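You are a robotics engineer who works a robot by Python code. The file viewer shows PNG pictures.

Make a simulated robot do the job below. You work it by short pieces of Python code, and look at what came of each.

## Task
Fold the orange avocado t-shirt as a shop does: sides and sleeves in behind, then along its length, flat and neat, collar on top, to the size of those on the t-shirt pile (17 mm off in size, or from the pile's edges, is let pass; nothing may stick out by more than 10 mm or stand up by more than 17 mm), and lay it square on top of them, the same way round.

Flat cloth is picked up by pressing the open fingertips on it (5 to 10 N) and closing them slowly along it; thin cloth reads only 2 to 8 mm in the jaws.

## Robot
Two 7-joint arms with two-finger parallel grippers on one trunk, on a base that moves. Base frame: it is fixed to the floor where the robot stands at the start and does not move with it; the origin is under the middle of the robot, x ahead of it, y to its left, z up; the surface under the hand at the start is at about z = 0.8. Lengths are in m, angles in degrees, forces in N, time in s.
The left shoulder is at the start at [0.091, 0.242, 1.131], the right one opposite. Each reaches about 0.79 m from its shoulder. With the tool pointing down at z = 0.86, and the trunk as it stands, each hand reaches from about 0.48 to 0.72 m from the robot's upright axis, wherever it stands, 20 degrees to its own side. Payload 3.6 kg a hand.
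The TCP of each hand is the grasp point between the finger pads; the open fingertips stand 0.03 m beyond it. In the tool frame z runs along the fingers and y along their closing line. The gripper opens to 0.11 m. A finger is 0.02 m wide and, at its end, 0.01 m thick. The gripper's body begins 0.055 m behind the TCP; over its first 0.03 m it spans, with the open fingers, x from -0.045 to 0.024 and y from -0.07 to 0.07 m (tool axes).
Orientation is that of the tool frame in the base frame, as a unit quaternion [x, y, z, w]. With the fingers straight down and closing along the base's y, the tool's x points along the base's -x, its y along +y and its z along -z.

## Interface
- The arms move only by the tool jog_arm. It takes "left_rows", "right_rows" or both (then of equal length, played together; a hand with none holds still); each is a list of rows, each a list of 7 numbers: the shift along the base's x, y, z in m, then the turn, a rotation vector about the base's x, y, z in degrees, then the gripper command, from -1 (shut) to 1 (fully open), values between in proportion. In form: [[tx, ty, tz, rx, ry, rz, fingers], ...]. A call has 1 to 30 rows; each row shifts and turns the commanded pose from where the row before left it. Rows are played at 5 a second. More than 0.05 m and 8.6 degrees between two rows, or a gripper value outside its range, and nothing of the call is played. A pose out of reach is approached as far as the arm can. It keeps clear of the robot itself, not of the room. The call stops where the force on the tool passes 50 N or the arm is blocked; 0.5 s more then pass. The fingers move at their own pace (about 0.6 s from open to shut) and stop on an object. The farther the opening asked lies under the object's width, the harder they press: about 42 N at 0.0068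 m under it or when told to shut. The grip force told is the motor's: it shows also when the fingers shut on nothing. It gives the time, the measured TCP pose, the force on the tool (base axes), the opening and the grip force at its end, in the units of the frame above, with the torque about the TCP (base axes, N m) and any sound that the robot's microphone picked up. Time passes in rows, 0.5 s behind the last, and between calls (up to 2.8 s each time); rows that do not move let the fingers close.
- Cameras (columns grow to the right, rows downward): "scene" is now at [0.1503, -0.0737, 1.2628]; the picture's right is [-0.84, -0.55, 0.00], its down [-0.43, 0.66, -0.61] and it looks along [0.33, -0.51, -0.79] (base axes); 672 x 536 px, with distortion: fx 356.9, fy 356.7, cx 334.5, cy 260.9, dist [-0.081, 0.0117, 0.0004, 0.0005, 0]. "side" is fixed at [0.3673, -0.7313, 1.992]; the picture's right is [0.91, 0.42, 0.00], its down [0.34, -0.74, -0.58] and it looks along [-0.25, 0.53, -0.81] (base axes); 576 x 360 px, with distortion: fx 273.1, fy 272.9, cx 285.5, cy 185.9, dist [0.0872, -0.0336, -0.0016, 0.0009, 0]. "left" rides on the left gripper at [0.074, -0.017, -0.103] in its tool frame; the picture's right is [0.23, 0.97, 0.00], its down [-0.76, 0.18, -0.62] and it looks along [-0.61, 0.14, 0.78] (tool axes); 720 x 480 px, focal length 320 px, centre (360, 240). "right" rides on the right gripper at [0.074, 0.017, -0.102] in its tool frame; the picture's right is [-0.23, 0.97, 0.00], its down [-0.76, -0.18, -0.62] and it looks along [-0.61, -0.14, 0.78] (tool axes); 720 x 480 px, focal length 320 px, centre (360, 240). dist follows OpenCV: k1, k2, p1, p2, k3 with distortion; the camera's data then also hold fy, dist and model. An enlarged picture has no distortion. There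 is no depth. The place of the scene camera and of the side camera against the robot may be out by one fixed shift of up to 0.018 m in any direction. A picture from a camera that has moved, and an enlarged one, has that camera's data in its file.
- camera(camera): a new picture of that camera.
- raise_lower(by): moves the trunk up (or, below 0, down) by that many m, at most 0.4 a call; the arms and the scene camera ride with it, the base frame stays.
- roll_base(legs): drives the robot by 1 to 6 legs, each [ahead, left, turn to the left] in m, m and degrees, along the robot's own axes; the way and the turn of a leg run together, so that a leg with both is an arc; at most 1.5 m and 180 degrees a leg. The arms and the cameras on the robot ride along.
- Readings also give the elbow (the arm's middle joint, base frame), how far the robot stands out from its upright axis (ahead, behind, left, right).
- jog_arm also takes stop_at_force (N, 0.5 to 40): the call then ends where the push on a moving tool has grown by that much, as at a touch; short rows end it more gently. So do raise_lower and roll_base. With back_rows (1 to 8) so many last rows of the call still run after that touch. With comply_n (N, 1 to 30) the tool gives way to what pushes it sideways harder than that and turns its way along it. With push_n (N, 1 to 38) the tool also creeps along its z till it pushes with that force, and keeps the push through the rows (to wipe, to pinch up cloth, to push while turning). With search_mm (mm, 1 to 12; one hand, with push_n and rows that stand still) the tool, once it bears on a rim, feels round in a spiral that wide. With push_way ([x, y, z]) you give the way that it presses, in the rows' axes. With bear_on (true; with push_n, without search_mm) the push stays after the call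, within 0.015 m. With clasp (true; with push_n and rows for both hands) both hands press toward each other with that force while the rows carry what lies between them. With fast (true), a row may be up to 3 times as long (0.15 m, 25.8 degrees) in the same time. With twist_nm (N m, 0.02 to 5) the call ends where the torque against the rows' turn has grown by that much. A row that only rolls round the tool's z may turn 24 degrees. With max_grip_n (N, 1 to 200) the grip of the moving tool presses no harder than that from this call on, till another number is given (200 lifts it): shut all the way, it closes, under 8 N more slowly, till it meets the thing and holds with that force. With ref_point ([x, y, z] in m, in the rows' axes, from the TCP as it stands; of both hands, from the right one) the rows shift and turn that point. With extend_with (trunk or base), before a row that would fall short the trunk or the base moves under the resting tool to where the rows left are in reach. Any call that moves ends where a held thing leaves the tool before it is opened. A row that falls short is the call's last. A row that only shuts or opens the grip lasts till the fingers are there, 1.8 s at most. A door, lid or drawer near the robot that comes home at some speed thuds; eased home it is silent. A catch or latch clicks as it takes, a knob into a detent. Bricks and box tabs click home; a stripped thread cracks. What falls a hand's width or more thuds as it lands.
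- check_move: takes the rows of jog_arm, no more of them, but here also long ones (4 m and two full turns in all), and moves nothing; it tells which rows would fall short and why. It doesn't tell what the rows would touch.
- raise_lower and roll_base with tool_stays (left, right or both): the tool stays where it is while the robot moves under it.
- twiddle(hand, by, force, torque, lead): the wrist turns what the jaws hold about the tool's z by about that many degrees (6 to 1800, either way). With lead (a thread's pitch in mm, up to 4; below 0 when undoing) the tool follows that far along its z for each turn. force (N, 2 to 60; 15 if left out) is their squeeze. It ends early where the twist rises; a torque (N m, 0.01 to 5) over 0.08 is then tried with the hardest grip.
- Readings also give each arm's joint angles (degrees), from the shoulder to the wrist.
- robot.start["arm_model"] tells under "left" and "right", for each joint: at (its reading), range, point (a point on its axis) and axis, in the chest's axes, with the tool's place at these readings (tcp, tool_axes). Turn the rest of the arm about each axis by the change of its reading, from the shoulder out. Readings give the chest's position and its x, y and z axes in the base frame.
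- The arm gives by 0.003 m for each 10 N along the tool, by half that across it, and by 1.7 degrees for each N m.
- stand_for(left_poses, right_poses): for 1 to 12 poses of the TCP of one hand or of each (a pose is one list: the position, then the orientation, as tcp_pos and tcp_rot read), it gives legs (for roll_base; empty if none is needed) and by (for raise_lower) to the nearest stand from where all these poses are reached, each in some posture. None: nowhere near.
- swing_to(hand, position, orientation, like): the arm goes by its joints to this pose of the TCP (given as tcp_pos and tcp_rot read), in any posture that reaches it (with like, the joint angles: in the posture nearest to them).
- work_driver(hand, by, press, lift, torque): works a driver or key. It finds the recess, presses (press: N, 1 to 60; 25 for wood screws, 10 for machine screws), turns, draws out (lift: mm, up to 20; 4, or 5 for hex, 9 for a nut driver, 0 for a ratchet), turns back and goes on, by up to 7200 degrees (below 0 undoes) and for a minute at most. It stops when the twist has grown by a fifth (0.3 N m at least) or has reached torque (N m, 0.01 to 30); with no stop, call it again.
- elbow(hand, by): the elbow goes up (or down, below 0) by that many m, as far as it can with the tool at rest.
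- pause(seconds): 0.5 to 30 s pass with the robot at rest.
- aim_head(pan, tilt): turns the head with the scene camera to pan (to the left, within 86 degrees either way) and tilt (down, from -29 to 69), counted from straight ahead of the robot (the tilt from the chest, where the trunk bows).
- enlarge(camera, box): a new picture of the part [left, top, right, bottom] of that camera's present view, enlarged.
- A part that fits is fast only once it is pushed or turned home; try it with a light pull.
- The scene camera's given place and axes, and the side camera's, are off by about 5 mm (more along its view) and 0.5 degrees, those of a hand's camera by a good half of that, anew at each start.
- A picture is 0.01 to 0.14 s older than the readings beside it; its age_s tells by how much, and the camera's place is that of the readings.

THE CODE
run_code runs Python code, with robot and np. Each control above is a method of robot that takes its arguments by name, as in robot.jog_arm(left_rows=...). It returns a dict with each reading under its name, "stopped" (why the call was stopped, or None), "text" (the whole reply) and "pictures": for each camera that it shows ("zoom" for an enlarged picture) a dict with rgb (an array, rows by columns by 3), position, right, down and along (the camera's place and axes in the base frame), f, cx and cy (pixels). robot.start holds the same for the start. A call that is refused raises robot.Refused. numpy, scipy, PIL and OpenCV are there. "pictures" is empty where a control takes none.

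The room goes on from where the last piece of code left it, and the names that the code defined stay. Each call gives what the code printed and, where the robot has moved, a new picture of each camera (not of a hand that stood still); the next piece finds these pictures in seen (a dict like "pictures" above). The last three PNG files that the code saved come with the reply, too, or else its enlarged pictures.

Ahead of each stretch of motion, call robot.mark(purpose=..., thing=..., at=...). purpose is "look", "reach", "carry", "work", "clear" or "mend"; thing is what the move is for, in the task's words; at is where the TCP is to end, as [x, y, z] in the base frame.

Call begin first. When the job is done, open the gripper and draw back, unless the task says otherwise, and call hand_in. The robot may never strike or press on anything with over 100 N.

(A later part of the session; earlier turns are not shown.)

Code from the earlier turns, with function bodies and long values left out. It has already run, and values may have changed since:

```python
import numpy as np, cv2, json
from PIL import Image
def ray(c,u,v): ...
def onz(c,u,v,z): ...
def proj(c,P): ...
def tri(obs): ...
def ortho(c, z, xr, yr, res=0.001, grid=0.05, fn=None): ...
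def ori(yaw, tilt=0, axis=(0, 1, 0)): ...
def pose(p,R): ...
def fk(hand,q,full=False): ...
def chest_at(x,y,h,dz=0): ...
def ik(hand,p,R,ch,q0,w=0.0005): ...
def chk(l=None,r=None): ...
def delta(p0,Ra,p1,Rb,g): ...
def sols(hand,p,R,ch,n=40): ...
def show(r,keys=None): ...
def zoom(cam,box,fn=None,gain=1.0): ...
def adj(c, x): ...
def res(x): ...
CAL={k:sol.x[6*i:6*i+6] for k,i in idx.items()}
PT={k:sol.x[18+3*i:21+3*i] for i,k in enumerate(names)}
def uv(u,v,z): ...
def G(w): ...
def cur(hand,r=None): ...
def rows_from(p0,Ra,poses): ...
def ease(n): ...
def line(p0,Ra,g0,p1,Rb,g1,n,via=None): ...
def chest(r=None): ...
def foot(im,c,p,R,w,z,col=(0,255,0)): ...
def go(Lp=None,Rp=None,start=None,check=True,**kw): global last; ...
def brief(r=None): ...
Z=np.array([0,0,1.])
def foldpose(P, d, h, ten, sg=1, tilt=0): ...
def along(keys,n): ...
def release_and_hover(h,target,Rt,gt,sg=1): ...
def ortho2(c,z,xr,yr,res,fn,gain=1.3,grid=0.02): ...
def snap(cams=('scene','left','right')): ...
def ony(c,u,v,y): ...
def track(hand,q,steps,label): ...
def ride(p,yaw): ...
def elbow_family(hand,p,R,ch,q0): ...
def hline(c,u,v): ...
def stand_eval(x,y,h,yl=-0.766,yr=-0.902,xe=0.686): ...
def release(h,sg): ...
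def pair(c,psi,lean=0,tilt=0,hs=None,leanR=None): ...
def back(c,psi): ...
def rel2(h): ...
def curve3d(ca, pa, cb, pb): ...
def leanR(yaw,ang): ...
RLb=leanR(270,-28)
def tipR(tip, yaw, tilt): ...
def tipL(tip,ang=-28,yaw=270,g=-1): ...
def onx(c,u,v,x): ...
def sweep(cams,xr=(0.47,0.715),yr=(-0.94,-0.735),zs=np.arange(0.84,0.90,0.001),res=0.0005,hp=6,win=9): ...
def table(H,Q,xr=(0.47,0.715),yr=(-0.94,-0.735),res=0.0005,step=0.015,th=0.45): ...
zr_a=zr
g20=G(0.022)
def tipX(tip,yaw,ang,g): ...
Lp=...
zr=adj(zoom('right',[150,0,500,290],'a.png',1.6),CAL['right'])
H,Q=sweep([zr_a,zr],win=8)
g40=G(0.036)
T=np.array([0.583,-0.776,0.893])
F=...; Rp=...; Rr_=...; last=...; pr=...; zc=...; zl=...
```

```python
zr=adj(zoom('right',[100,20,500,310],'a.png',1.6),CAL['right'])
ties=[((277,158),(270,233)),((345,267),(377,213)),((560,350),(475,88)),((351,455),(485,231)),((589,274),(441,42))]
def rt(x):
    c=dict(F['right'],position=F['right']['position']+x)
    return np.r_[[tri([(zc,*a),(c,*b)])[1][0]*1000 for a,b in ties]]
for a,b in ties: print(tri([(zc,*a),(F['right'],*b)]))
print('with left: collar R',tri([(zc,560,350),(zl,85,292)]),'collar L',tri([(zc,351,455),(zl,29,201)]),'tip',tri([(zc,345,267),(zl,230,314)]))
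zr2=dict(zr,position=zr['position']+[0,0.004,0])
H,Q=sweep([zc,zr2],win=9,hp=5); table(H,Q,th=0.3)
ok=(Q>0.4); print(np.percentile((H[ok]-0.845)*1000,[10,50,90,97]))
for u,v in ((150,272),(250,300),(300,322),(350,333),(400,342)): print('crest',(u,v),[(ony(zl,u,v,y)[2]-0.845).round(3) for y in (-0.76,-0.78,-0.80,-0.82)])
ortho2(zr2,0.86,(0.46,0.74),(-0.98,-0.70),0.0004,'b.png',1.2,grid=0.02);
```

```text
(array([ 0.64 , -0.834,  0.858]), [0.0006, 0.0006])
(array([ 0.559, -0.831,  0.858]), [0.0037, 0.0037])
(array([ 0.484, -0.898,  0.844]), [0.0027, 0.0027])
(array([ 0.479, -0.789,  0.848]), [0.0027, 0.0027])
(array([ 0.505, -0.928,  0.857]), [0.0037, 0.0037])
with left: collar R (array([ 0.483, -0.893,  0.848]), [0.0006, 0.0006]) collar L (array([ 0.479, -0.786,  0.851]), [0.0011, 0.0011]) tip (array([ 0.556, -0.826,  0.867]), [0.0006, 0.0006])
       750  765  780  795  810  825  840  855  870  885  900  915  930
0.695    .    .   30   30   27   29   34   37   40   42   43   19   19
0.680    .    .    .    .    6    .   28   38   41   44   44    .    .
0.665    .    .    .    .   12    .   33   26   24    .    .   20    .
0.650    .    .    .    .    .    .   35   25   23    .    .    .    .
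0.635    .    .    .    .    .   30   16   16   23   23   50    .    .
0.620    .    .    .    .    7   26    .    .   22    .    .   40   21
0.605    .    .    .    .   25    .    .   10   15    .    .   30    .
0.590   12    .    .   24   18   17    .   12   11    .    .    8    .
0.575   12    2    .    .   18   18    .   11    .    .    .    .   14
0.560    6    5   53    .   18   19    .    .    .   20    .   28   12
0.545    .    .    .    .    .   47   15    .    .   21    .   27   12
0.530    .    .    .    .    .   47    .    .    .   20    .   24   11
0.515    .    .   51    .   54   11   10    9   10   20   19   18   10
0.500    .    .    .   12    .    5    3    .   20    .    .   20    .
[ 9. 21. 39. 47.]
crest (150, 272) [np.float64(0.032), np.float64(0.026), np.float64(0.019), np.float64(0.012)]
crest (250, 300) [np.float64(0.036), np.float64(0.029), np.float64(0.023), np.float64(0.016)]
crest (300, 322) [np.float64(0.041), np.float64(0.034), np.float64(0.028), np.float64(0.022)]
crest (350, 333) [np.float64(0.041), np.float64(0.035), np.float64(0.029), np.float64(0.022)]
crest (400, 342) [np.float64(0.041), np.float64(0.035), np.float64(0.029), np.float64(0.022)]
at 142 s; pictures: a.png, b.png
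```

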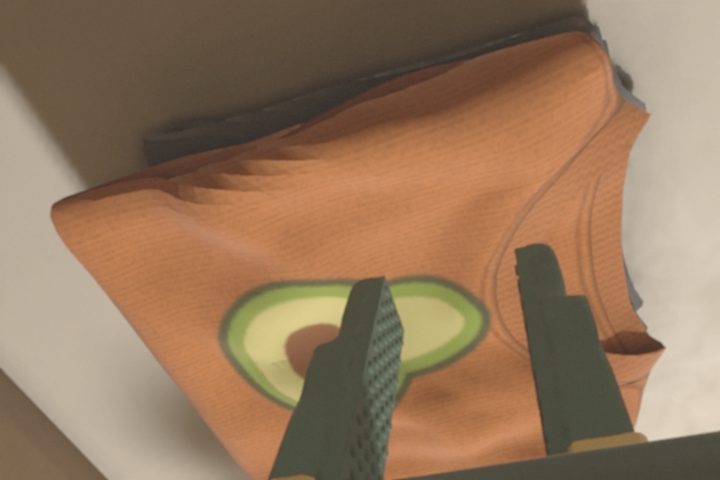

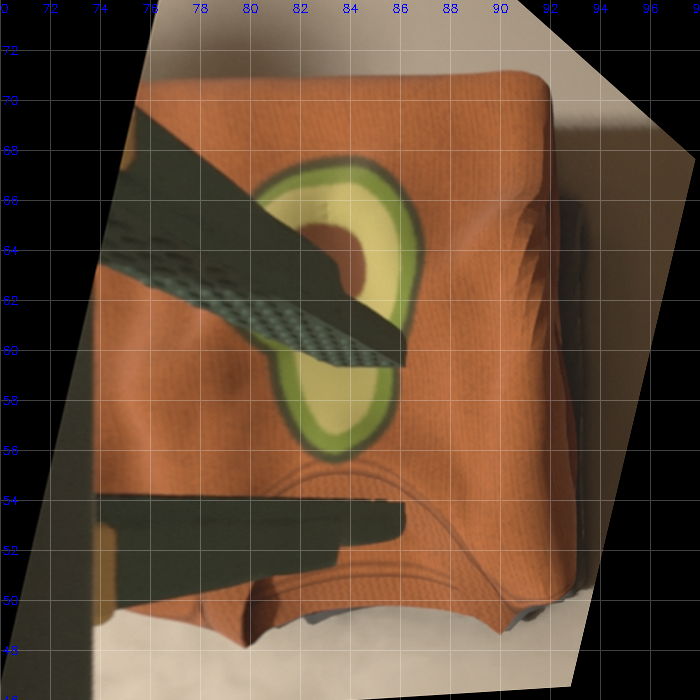

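```python
pl,Rl=cur('left')
T=np.array([0.595,-0.545,0.925])
robot.mark(purpose='look',thing='flatness of the folded orange t-shirt',at=T.tolist())
if go(line(pl,Rl,1,T,leanR(270,-39),1,4),None):
    show(last)
    zl=adj(zoom('left',[220,110,450,263],'b.png',1.8),CAL['left']); print(zl['position'])
    im=np.array(Image.open('b.png')).copy()
    for hh,col in ((0.02,(0,255,0)),(0.03,(255,255,0)),(0.04,(255,0,0))):
        pts=np.array([[x,-0.912,0.845+hh] for x in np.linspace(0.49,0.71,12)])
        for p in proj(zl,pts): cv2.circle(im,(int(round(p[0])),int(round(p[1]))),2,col,-1)
    Image.fromarray(im).save('a.png')
```

```text
stopped None
time_s 143.4
left_tcp_pos [0.5949, -0.5451, 0.9247]
left_tcp_rot [0.668, 0.665, -0.235, 0.237]
left_ft_force [-0.1, -0.2, 0.4]
left_finger_gap 0.1098
left_grasp_force 0.1
left_joint angles [59.8, 51.5, -47.8, 112.7, -116.9, 83.8, 127.7]
left_elbow [0.442, -0.1892, 1.006]
right_tcp_pos [0.5602, -0.8849, 0.9475]
right_tcp_rot [-0.706, 0.708, -0.002, 0.0]
right_ft_force [-0.3, -0.1, -0.4]
right_finger_gap 0.0351
right_grasp_force 0.1
right_joint angles [96.9, 35.6, -82.4, 93.0, 125.5, -117.0, -7.5]
right_elbow [0.33, -1.06, 1.114]
robot x, y, heading [0.0763, -0.5882, -13.6]
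chest position [0.1448, -0.6023, 1.1349]
stands out [0.6, 0.3, 0.55, 0.47]
[ 0.58  -0.429  0.961]
at 143 s; pictures: scene, left, side, b.png, a.png
```

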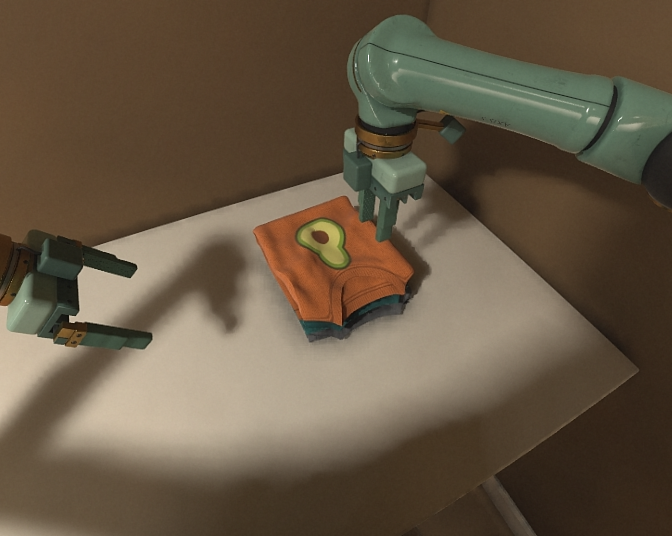

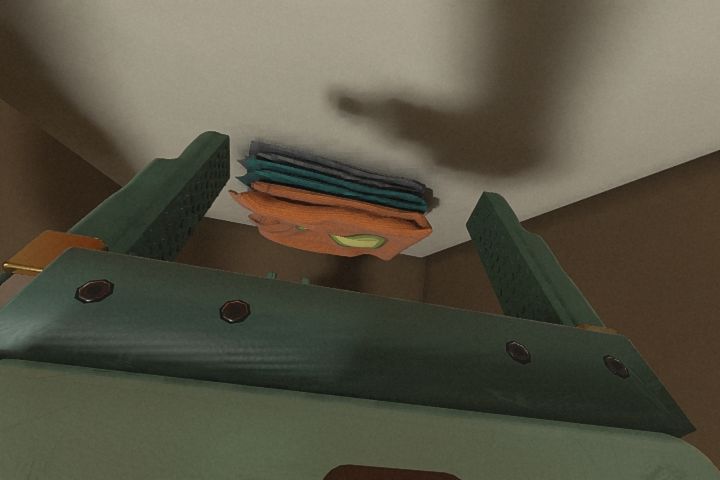

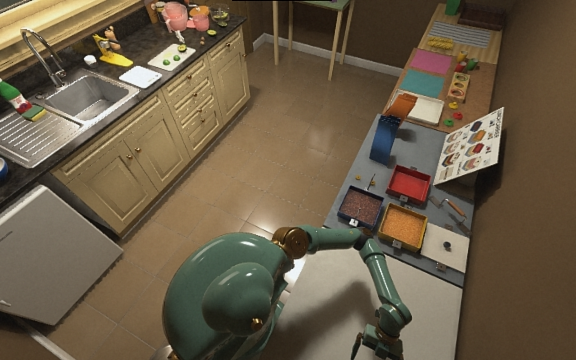

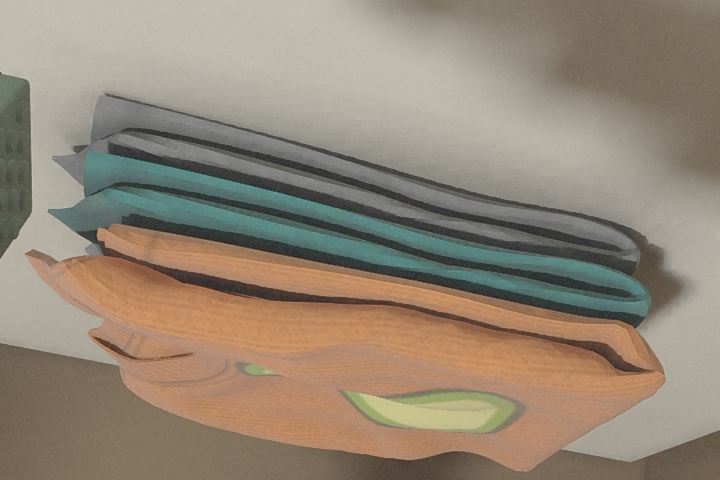

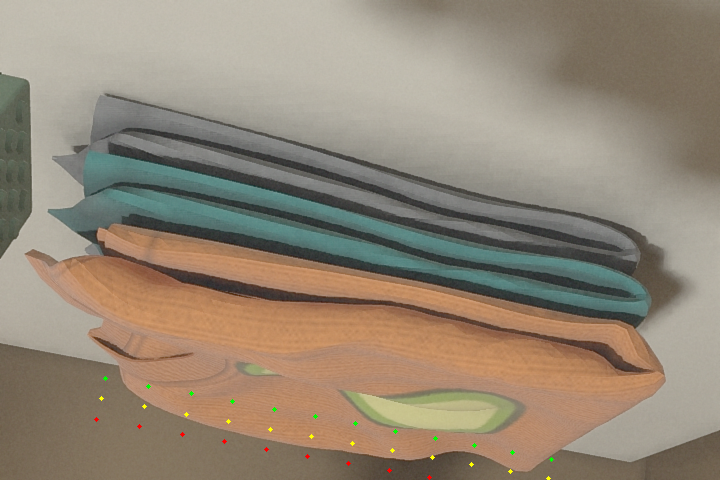

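```python
def skyline(fn):
    z=adj(zoom('left',[220,110,450,263],fn,1.8),CAL['left']); im=np.array(Image.open(fn)).copy()
    for hh,col in ((0.02,(0,255,0)),(0.03,(255,255,0)),(0.04,(255,0,0))):
        for p in proj(z,np.array([[x,-0.912,0.845+hh] for x in np.linspace(0.49,0.71,12)])): cv2.circle(im,(int(round(p[0])),int(round(p[1]))),2,col,-1)
    Image.fromarray(im).save(fn); return z
g44=G(0.044)
pr,Rr_=cur('right')
T=np.array([0.582,-0.912,0.891])
Rp=line(pr,Rr_,g40,T,ori(90),g44,8,via=(0.582,-0.919,0.94))
robot.mark(purpose='work',thing='pat the right side fold of the orange t-shirt flat',at=[0.582,-0.912,0.881])
if go(None,Rp):
    last=robot.jog_arm(right_rows=[[0,0,0,0,0,0,g44]]*9,push_n=7); brief()
    skyline('a.png')
    pr,Rr_=cur('right')
    Rp=[(pr+Z*d,Rr_,g44) for d in (0.006,0.016,0.03)]
    Rp+=line(Rp[-1][0],Rr_,g44,np.array([0.56,-0.885,0.95]),ori(90),g44,4,via=(0.58,-0.91,0.945))
    robot.mark(purpose='clear',thing='folded orange t-shirt',at=Rp[-1][0].tolist())
    go(None,Rp); brief(); F=snap()
    zl=skyline('b.png')
    zr=adj(zoom('right',[100,20,500,310]),CAL['right']); zr2=dict(zr,position=zr['position']+[0,0.004,0])
    ortho2(zr2,0.86,(0.46,0.74),(-0.98,-0.70),0.0004,'c.png',1.2,grid=0.02);
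```

```text
t 147.7 stopped None
  left [0.5944, -0.5447, 0.9252] F [0.2, -0.2, 0.3] M [0.04, 0.02, -0.01] gap 0.1098 grip 0.1 [59.8, 51.6, -47.7, 112.7, -116.8, 83.8, 127.7]
  right [0.5815, -0.9113, 0.878] F [-0.1, -1.4, 5.9] M [0.0, -0.06, 0.01] gap 0.0438 grip 0.0 [87.5, 34.2, -80.2, 84.0, 114.3, -110.6, -19.3]
t 149.6 stopped None
  left [0.5947, -0.5449, 0.9251] F [0.2, -0.1, 0.3] M [0.03, 0.01, 0.0] gap 0.1098 grip 0.0 [59.8, 51.6, -47.7, 112.8, -116.8, 83.8, 127.8]
  right [0.56, -0.886, 0.9477] F [-0.4, -0.2, -0.1] M [0.02, -0.06, 0.01] gap 0.0441 grip 0.0 [97.0, 35.6, -82.5, 92.8, 125.8, -117.1, -7.7]
at 150 s; pictures: scene, right, side, a.png, b.png, c.png
```

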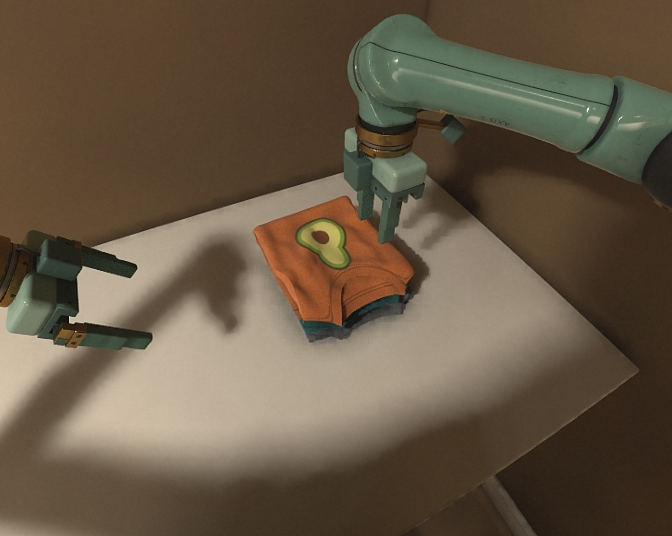

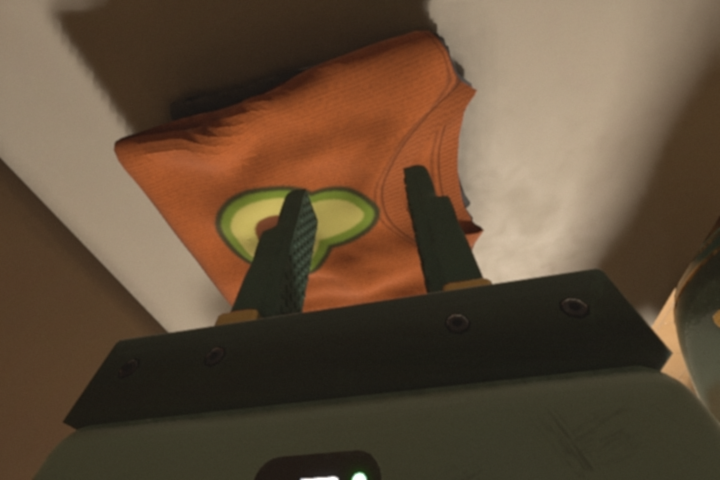

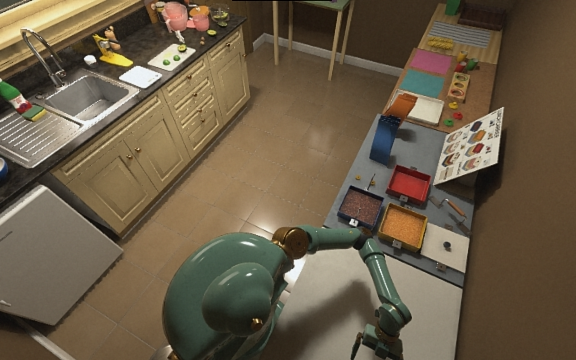

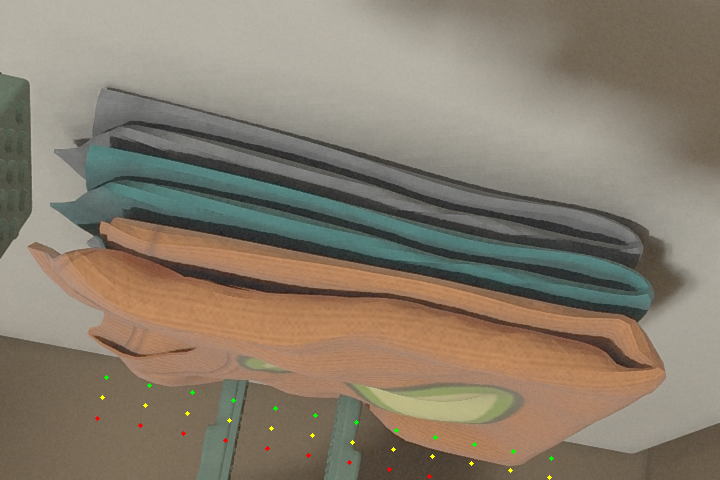

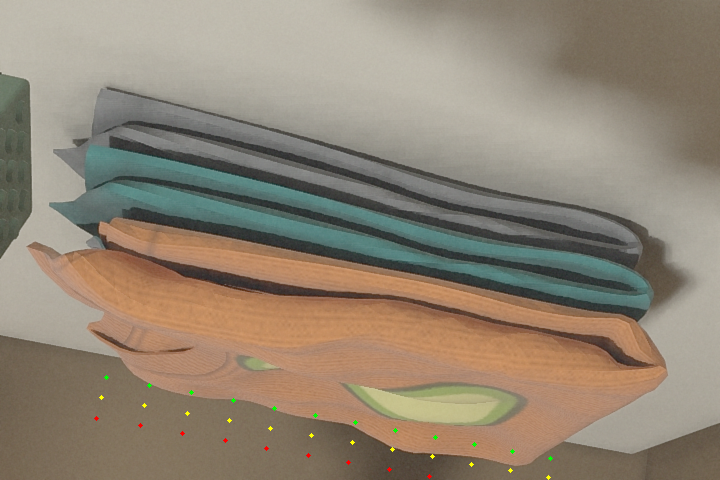

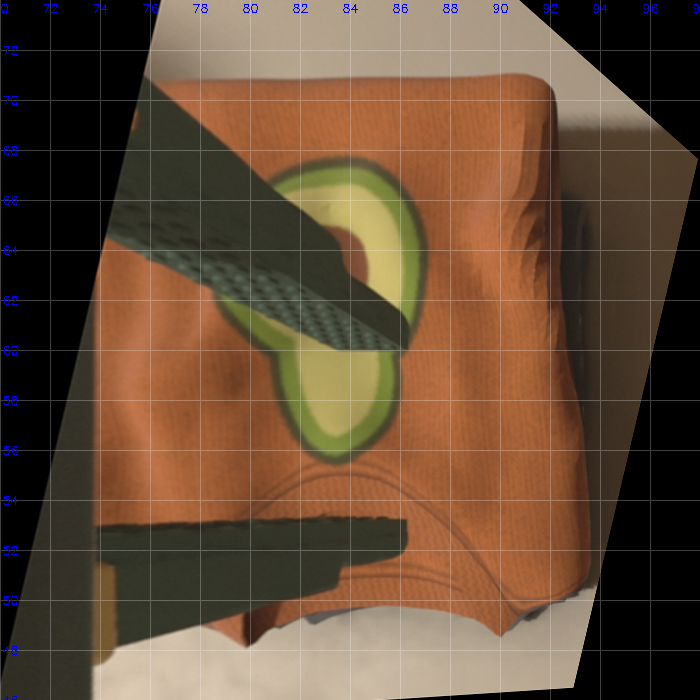

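```python
pr,Rr_=cur('right')
Rs=tipX((0.538,-0.953,0.856),90,-10,g20)
Rp=line(pr,Rr_,g44,Rs[0],Rs[1],g20,9,via=(0.54,-0.955,0.955))
robot.mark(purpose='work',thing='tuck in the right shoulder of the orange t-shirt',at=tipX((0.538,-0.925,0.850),90,-10,g20)[0].tolist())
q=np.array(last['right_joint angles']); els=[]
for a in Rp:
    q,e1,e2=ik('right',a[0],a[1],chest(),q,w=0.003); els.append((chest()[0]+chest()[1]@fk('right',q,True)[2][3])[1])
print(min(els))
Rp+=[tipX((0.538,y,z),90,-10,g20) for y,z in ((-0.947,0.854),(-0.942,0.8525),(-0.937,0.8515),(-0.932,0.851),(-0.928,0.8505),(-0.925,0.8505),(-0.925,0.8505),(-0.925,0.8505))]
if min(els)>-1.093 and go(None,Rp):
    brief(); skyline('a.png')
    Rp=[tipX((0.538,y,z),90,-10,g20) for y,z in ((-0.929,0.8515),(-0.936,0.853),(-0.945,0.856),(-0.953,0.864),(-0.955,0.88))]
    Rp+=line(Rp[-1][0],Rp[-1][1],g20,np.array([0.56,-0.886,0.9477]),ori(90),g44,7,via=(0.54,-0.945,0.96))
    robot.mark(purpose='clear',thing='orange t-shirt, right shoulder',at=Rp[-1][0].tolist())
    go(None,Rp); brief(); F=snap()
    zl=skyline('b.png')
    zr=adj(zoom('right',[100,10,500,300]),CAL['right']); zr2=dict(zr,position=zr['position']+[0,0.004,0])
    ortho2(zr2,0.86,(0.46,0.74),(-0.98,-0.70),0.0004,'c.png',1.2,grid=0.02);
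```

```text
-1.0845740044318581
t 153.2 stopped None
  left [0.5947, -0.5449, 0.9251] F [-0.2, -0.3, 0.1] M [0.03, -0.03, 0.04] gap 0.1098 grip 0.1 [59.8, 51.6, -47.7, 112.8, -116.8, 83.8, 127.8]
  right [0.5379, -0.9195, 0.8802] F [-0.4, -0.6, 0.4] M [0.01, -0.06, 0.01] gap 0.0219 grip 0.1 [90.6, 38.9, -86.7, 97.9, 112.8, -115.9, -6.4]
t 156.1 stopped None
  left [0.5947, -0.545, 0.9252] F [-0.1, 0.0, 0.0] M [-0.01, -0.01, 0.02] gap 0.1098 grip 0.0 [59.8, 51.6, -47.7, 112.8, -116.8, 83.8, 127.8]
  right [0.56, -0.8866, 0.9471] F [0.0, -0.4, -0.3] M [0.04, -0.01, 0.01] gap 0.045 grip 0.0 [97.1, 35.8, -82.8, 92.9, 125.6, -116.3, -8.4]
at 156 s; pictures: scene, side, a.png, b.png, c.png
```

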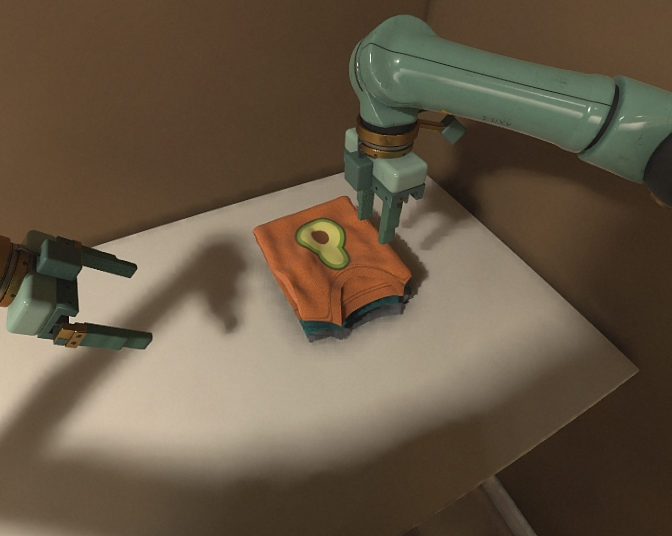

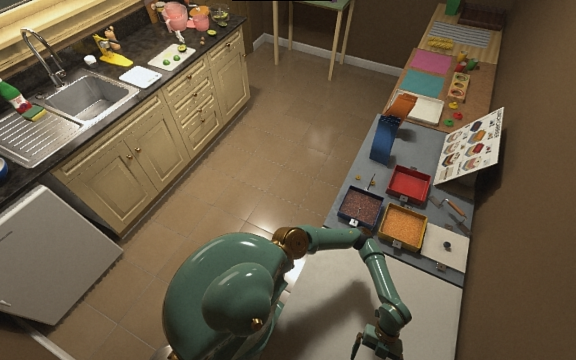

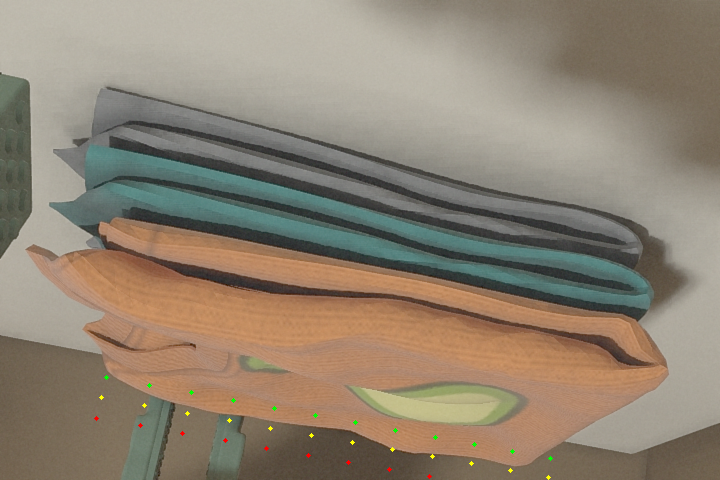

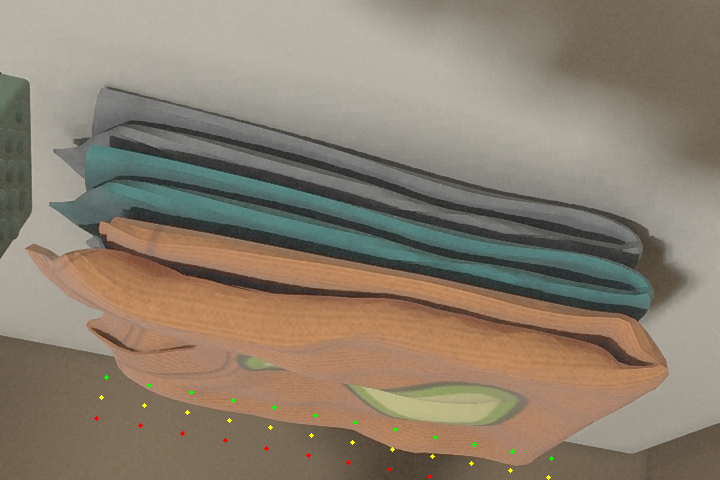

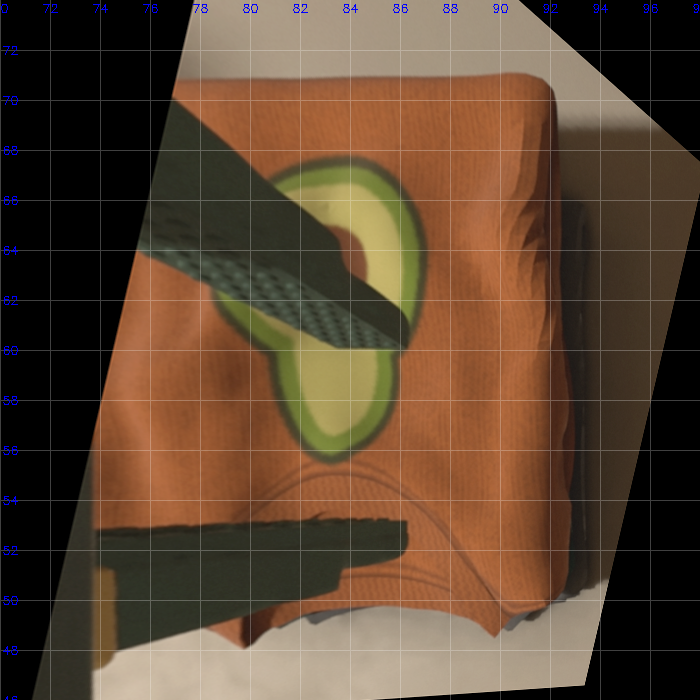

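```python
pl,Rl=cur('left'); pr,Rr_=cur('right')
TRr=np.array([0.53,-0.66,1.08]); TLl=np.array([0.53,-0.36,1.06])
Rp=line(pr,Rr_,g44,TRr,ori(90),1,12,via=(0.55,-0.85,1.07)); Lp=line(pl,Rl,1,TLl,leanR(250,-10),1,12)
robot.mark(purpose='clear',thing='folded orange t-shirt on the t-shirt pile',at=TRr.tolist())
if go(Lp,Rp):
    show(last); F=snap()
    zc=adj(zoom('scene',[245,190,430,350],'a.png',1.5),CAL['scene'])
    for k in ('teal collar L','teal collar R','grey collar L','grey collar R','teal hem L','grey hem L'): print(k,proj(zc,PT[k]).round(0))
    ortho2(zc,0.86,(0.46,0.74),(-0.98,-0.70),0.0004,'b.png',1.4,grid=0.02)
```

```text
stopped None
time_s 159.2
left_tcp_pos [0.5299, -0.3606, 1.0598]
left_tcp_rot [0.815, 0.573, -0.052, 0.072]
left_ft_force [-0.3, -0.5, 0.3]
left_finger_gap 0.1098
left_grasp_force 0.0
left_joint angles [90.3, 76.8, -53.0, 124.2, -119.4, 130.6, 87.3]
left_elbow [0.3848, -0.105, 1.129]
right_tcp_pos [0.5298, -0.6595, 1.0799]
right_tcp_rot [-0.705, 0.709, -0.001, -0.002]
right_ft_force [-0.6, -0.3, 0.3]
right_finger_gap 0.1101
right_grasp_force 0.0
right_joint angles [120.0, 5.1, -87.0, 84.9, 148.2, -118.7, 17.9]
right_elbow [0.394, -0.9111, 1.231]
robot x, y, heading [0.0763, -0.5882, -13.6]
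chest position [0.145, -0.6025, 1.1339]
stands out [0.53, 0.3, 0.61, 0.31]
teal collar L [347. 470.]
teal collar R [541. 377.]
grey collar L [354. 500.]
grey collar R [546. 416.]
teal hem L [236. 485.]
grey hem L [244. 510.]
at 159 s; pictures: scene, right, left, side, a.png, b.png
```

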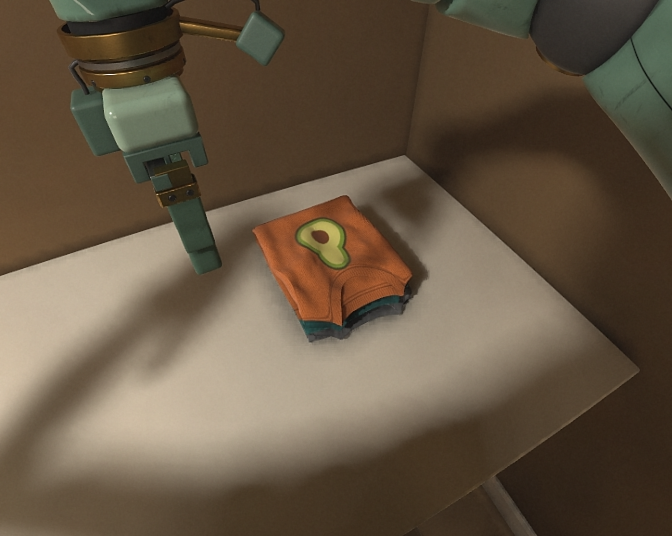

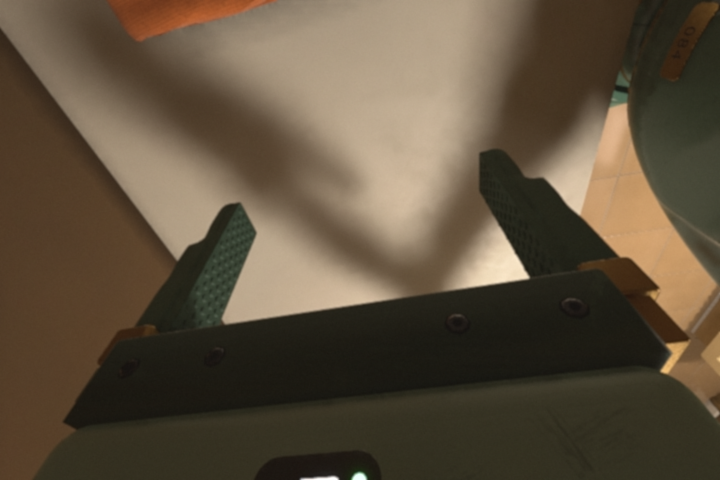

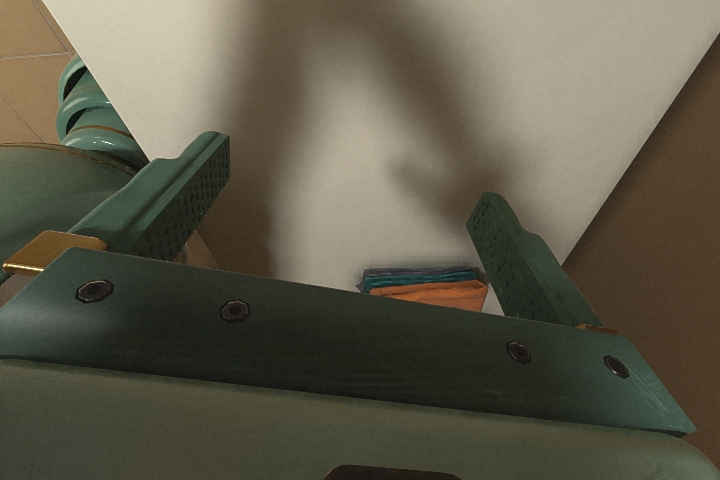

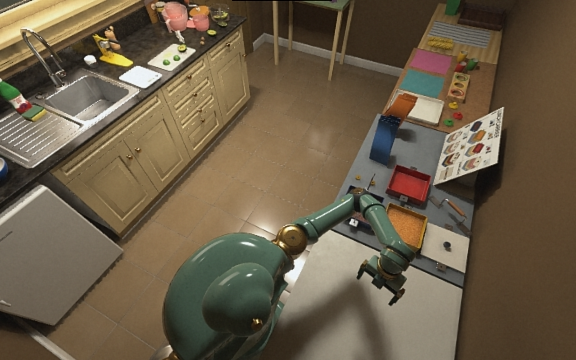

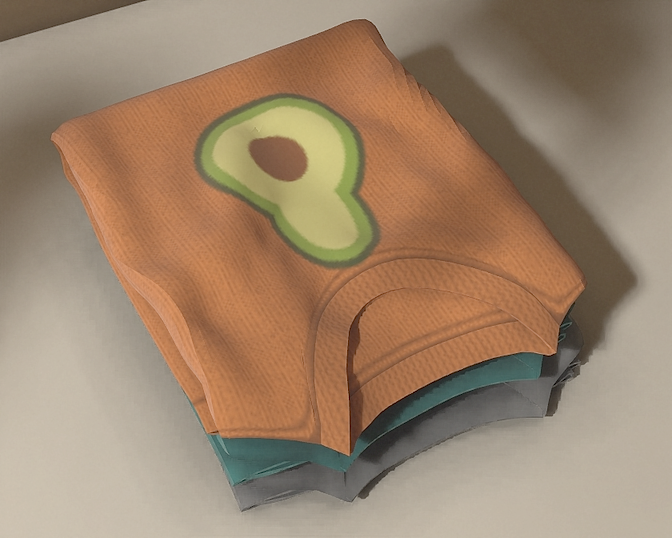

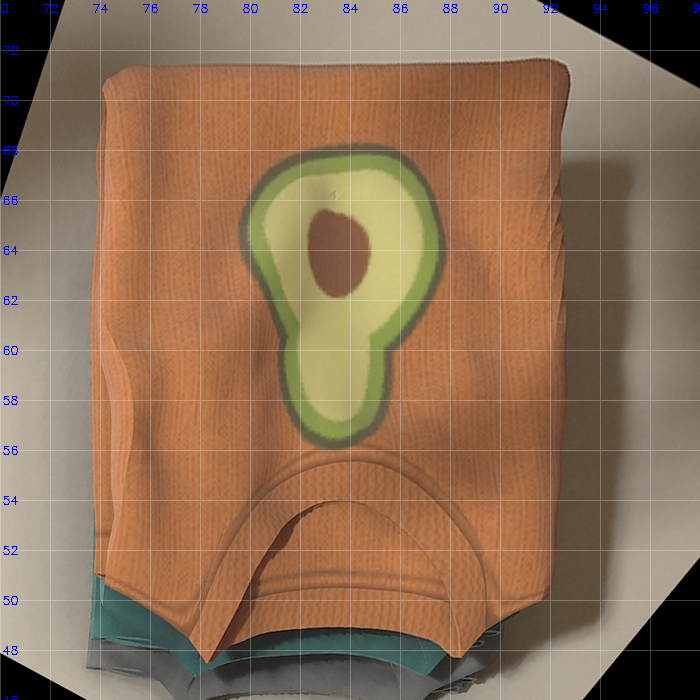

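Request:
hand_in()

```text
Handed in.
```

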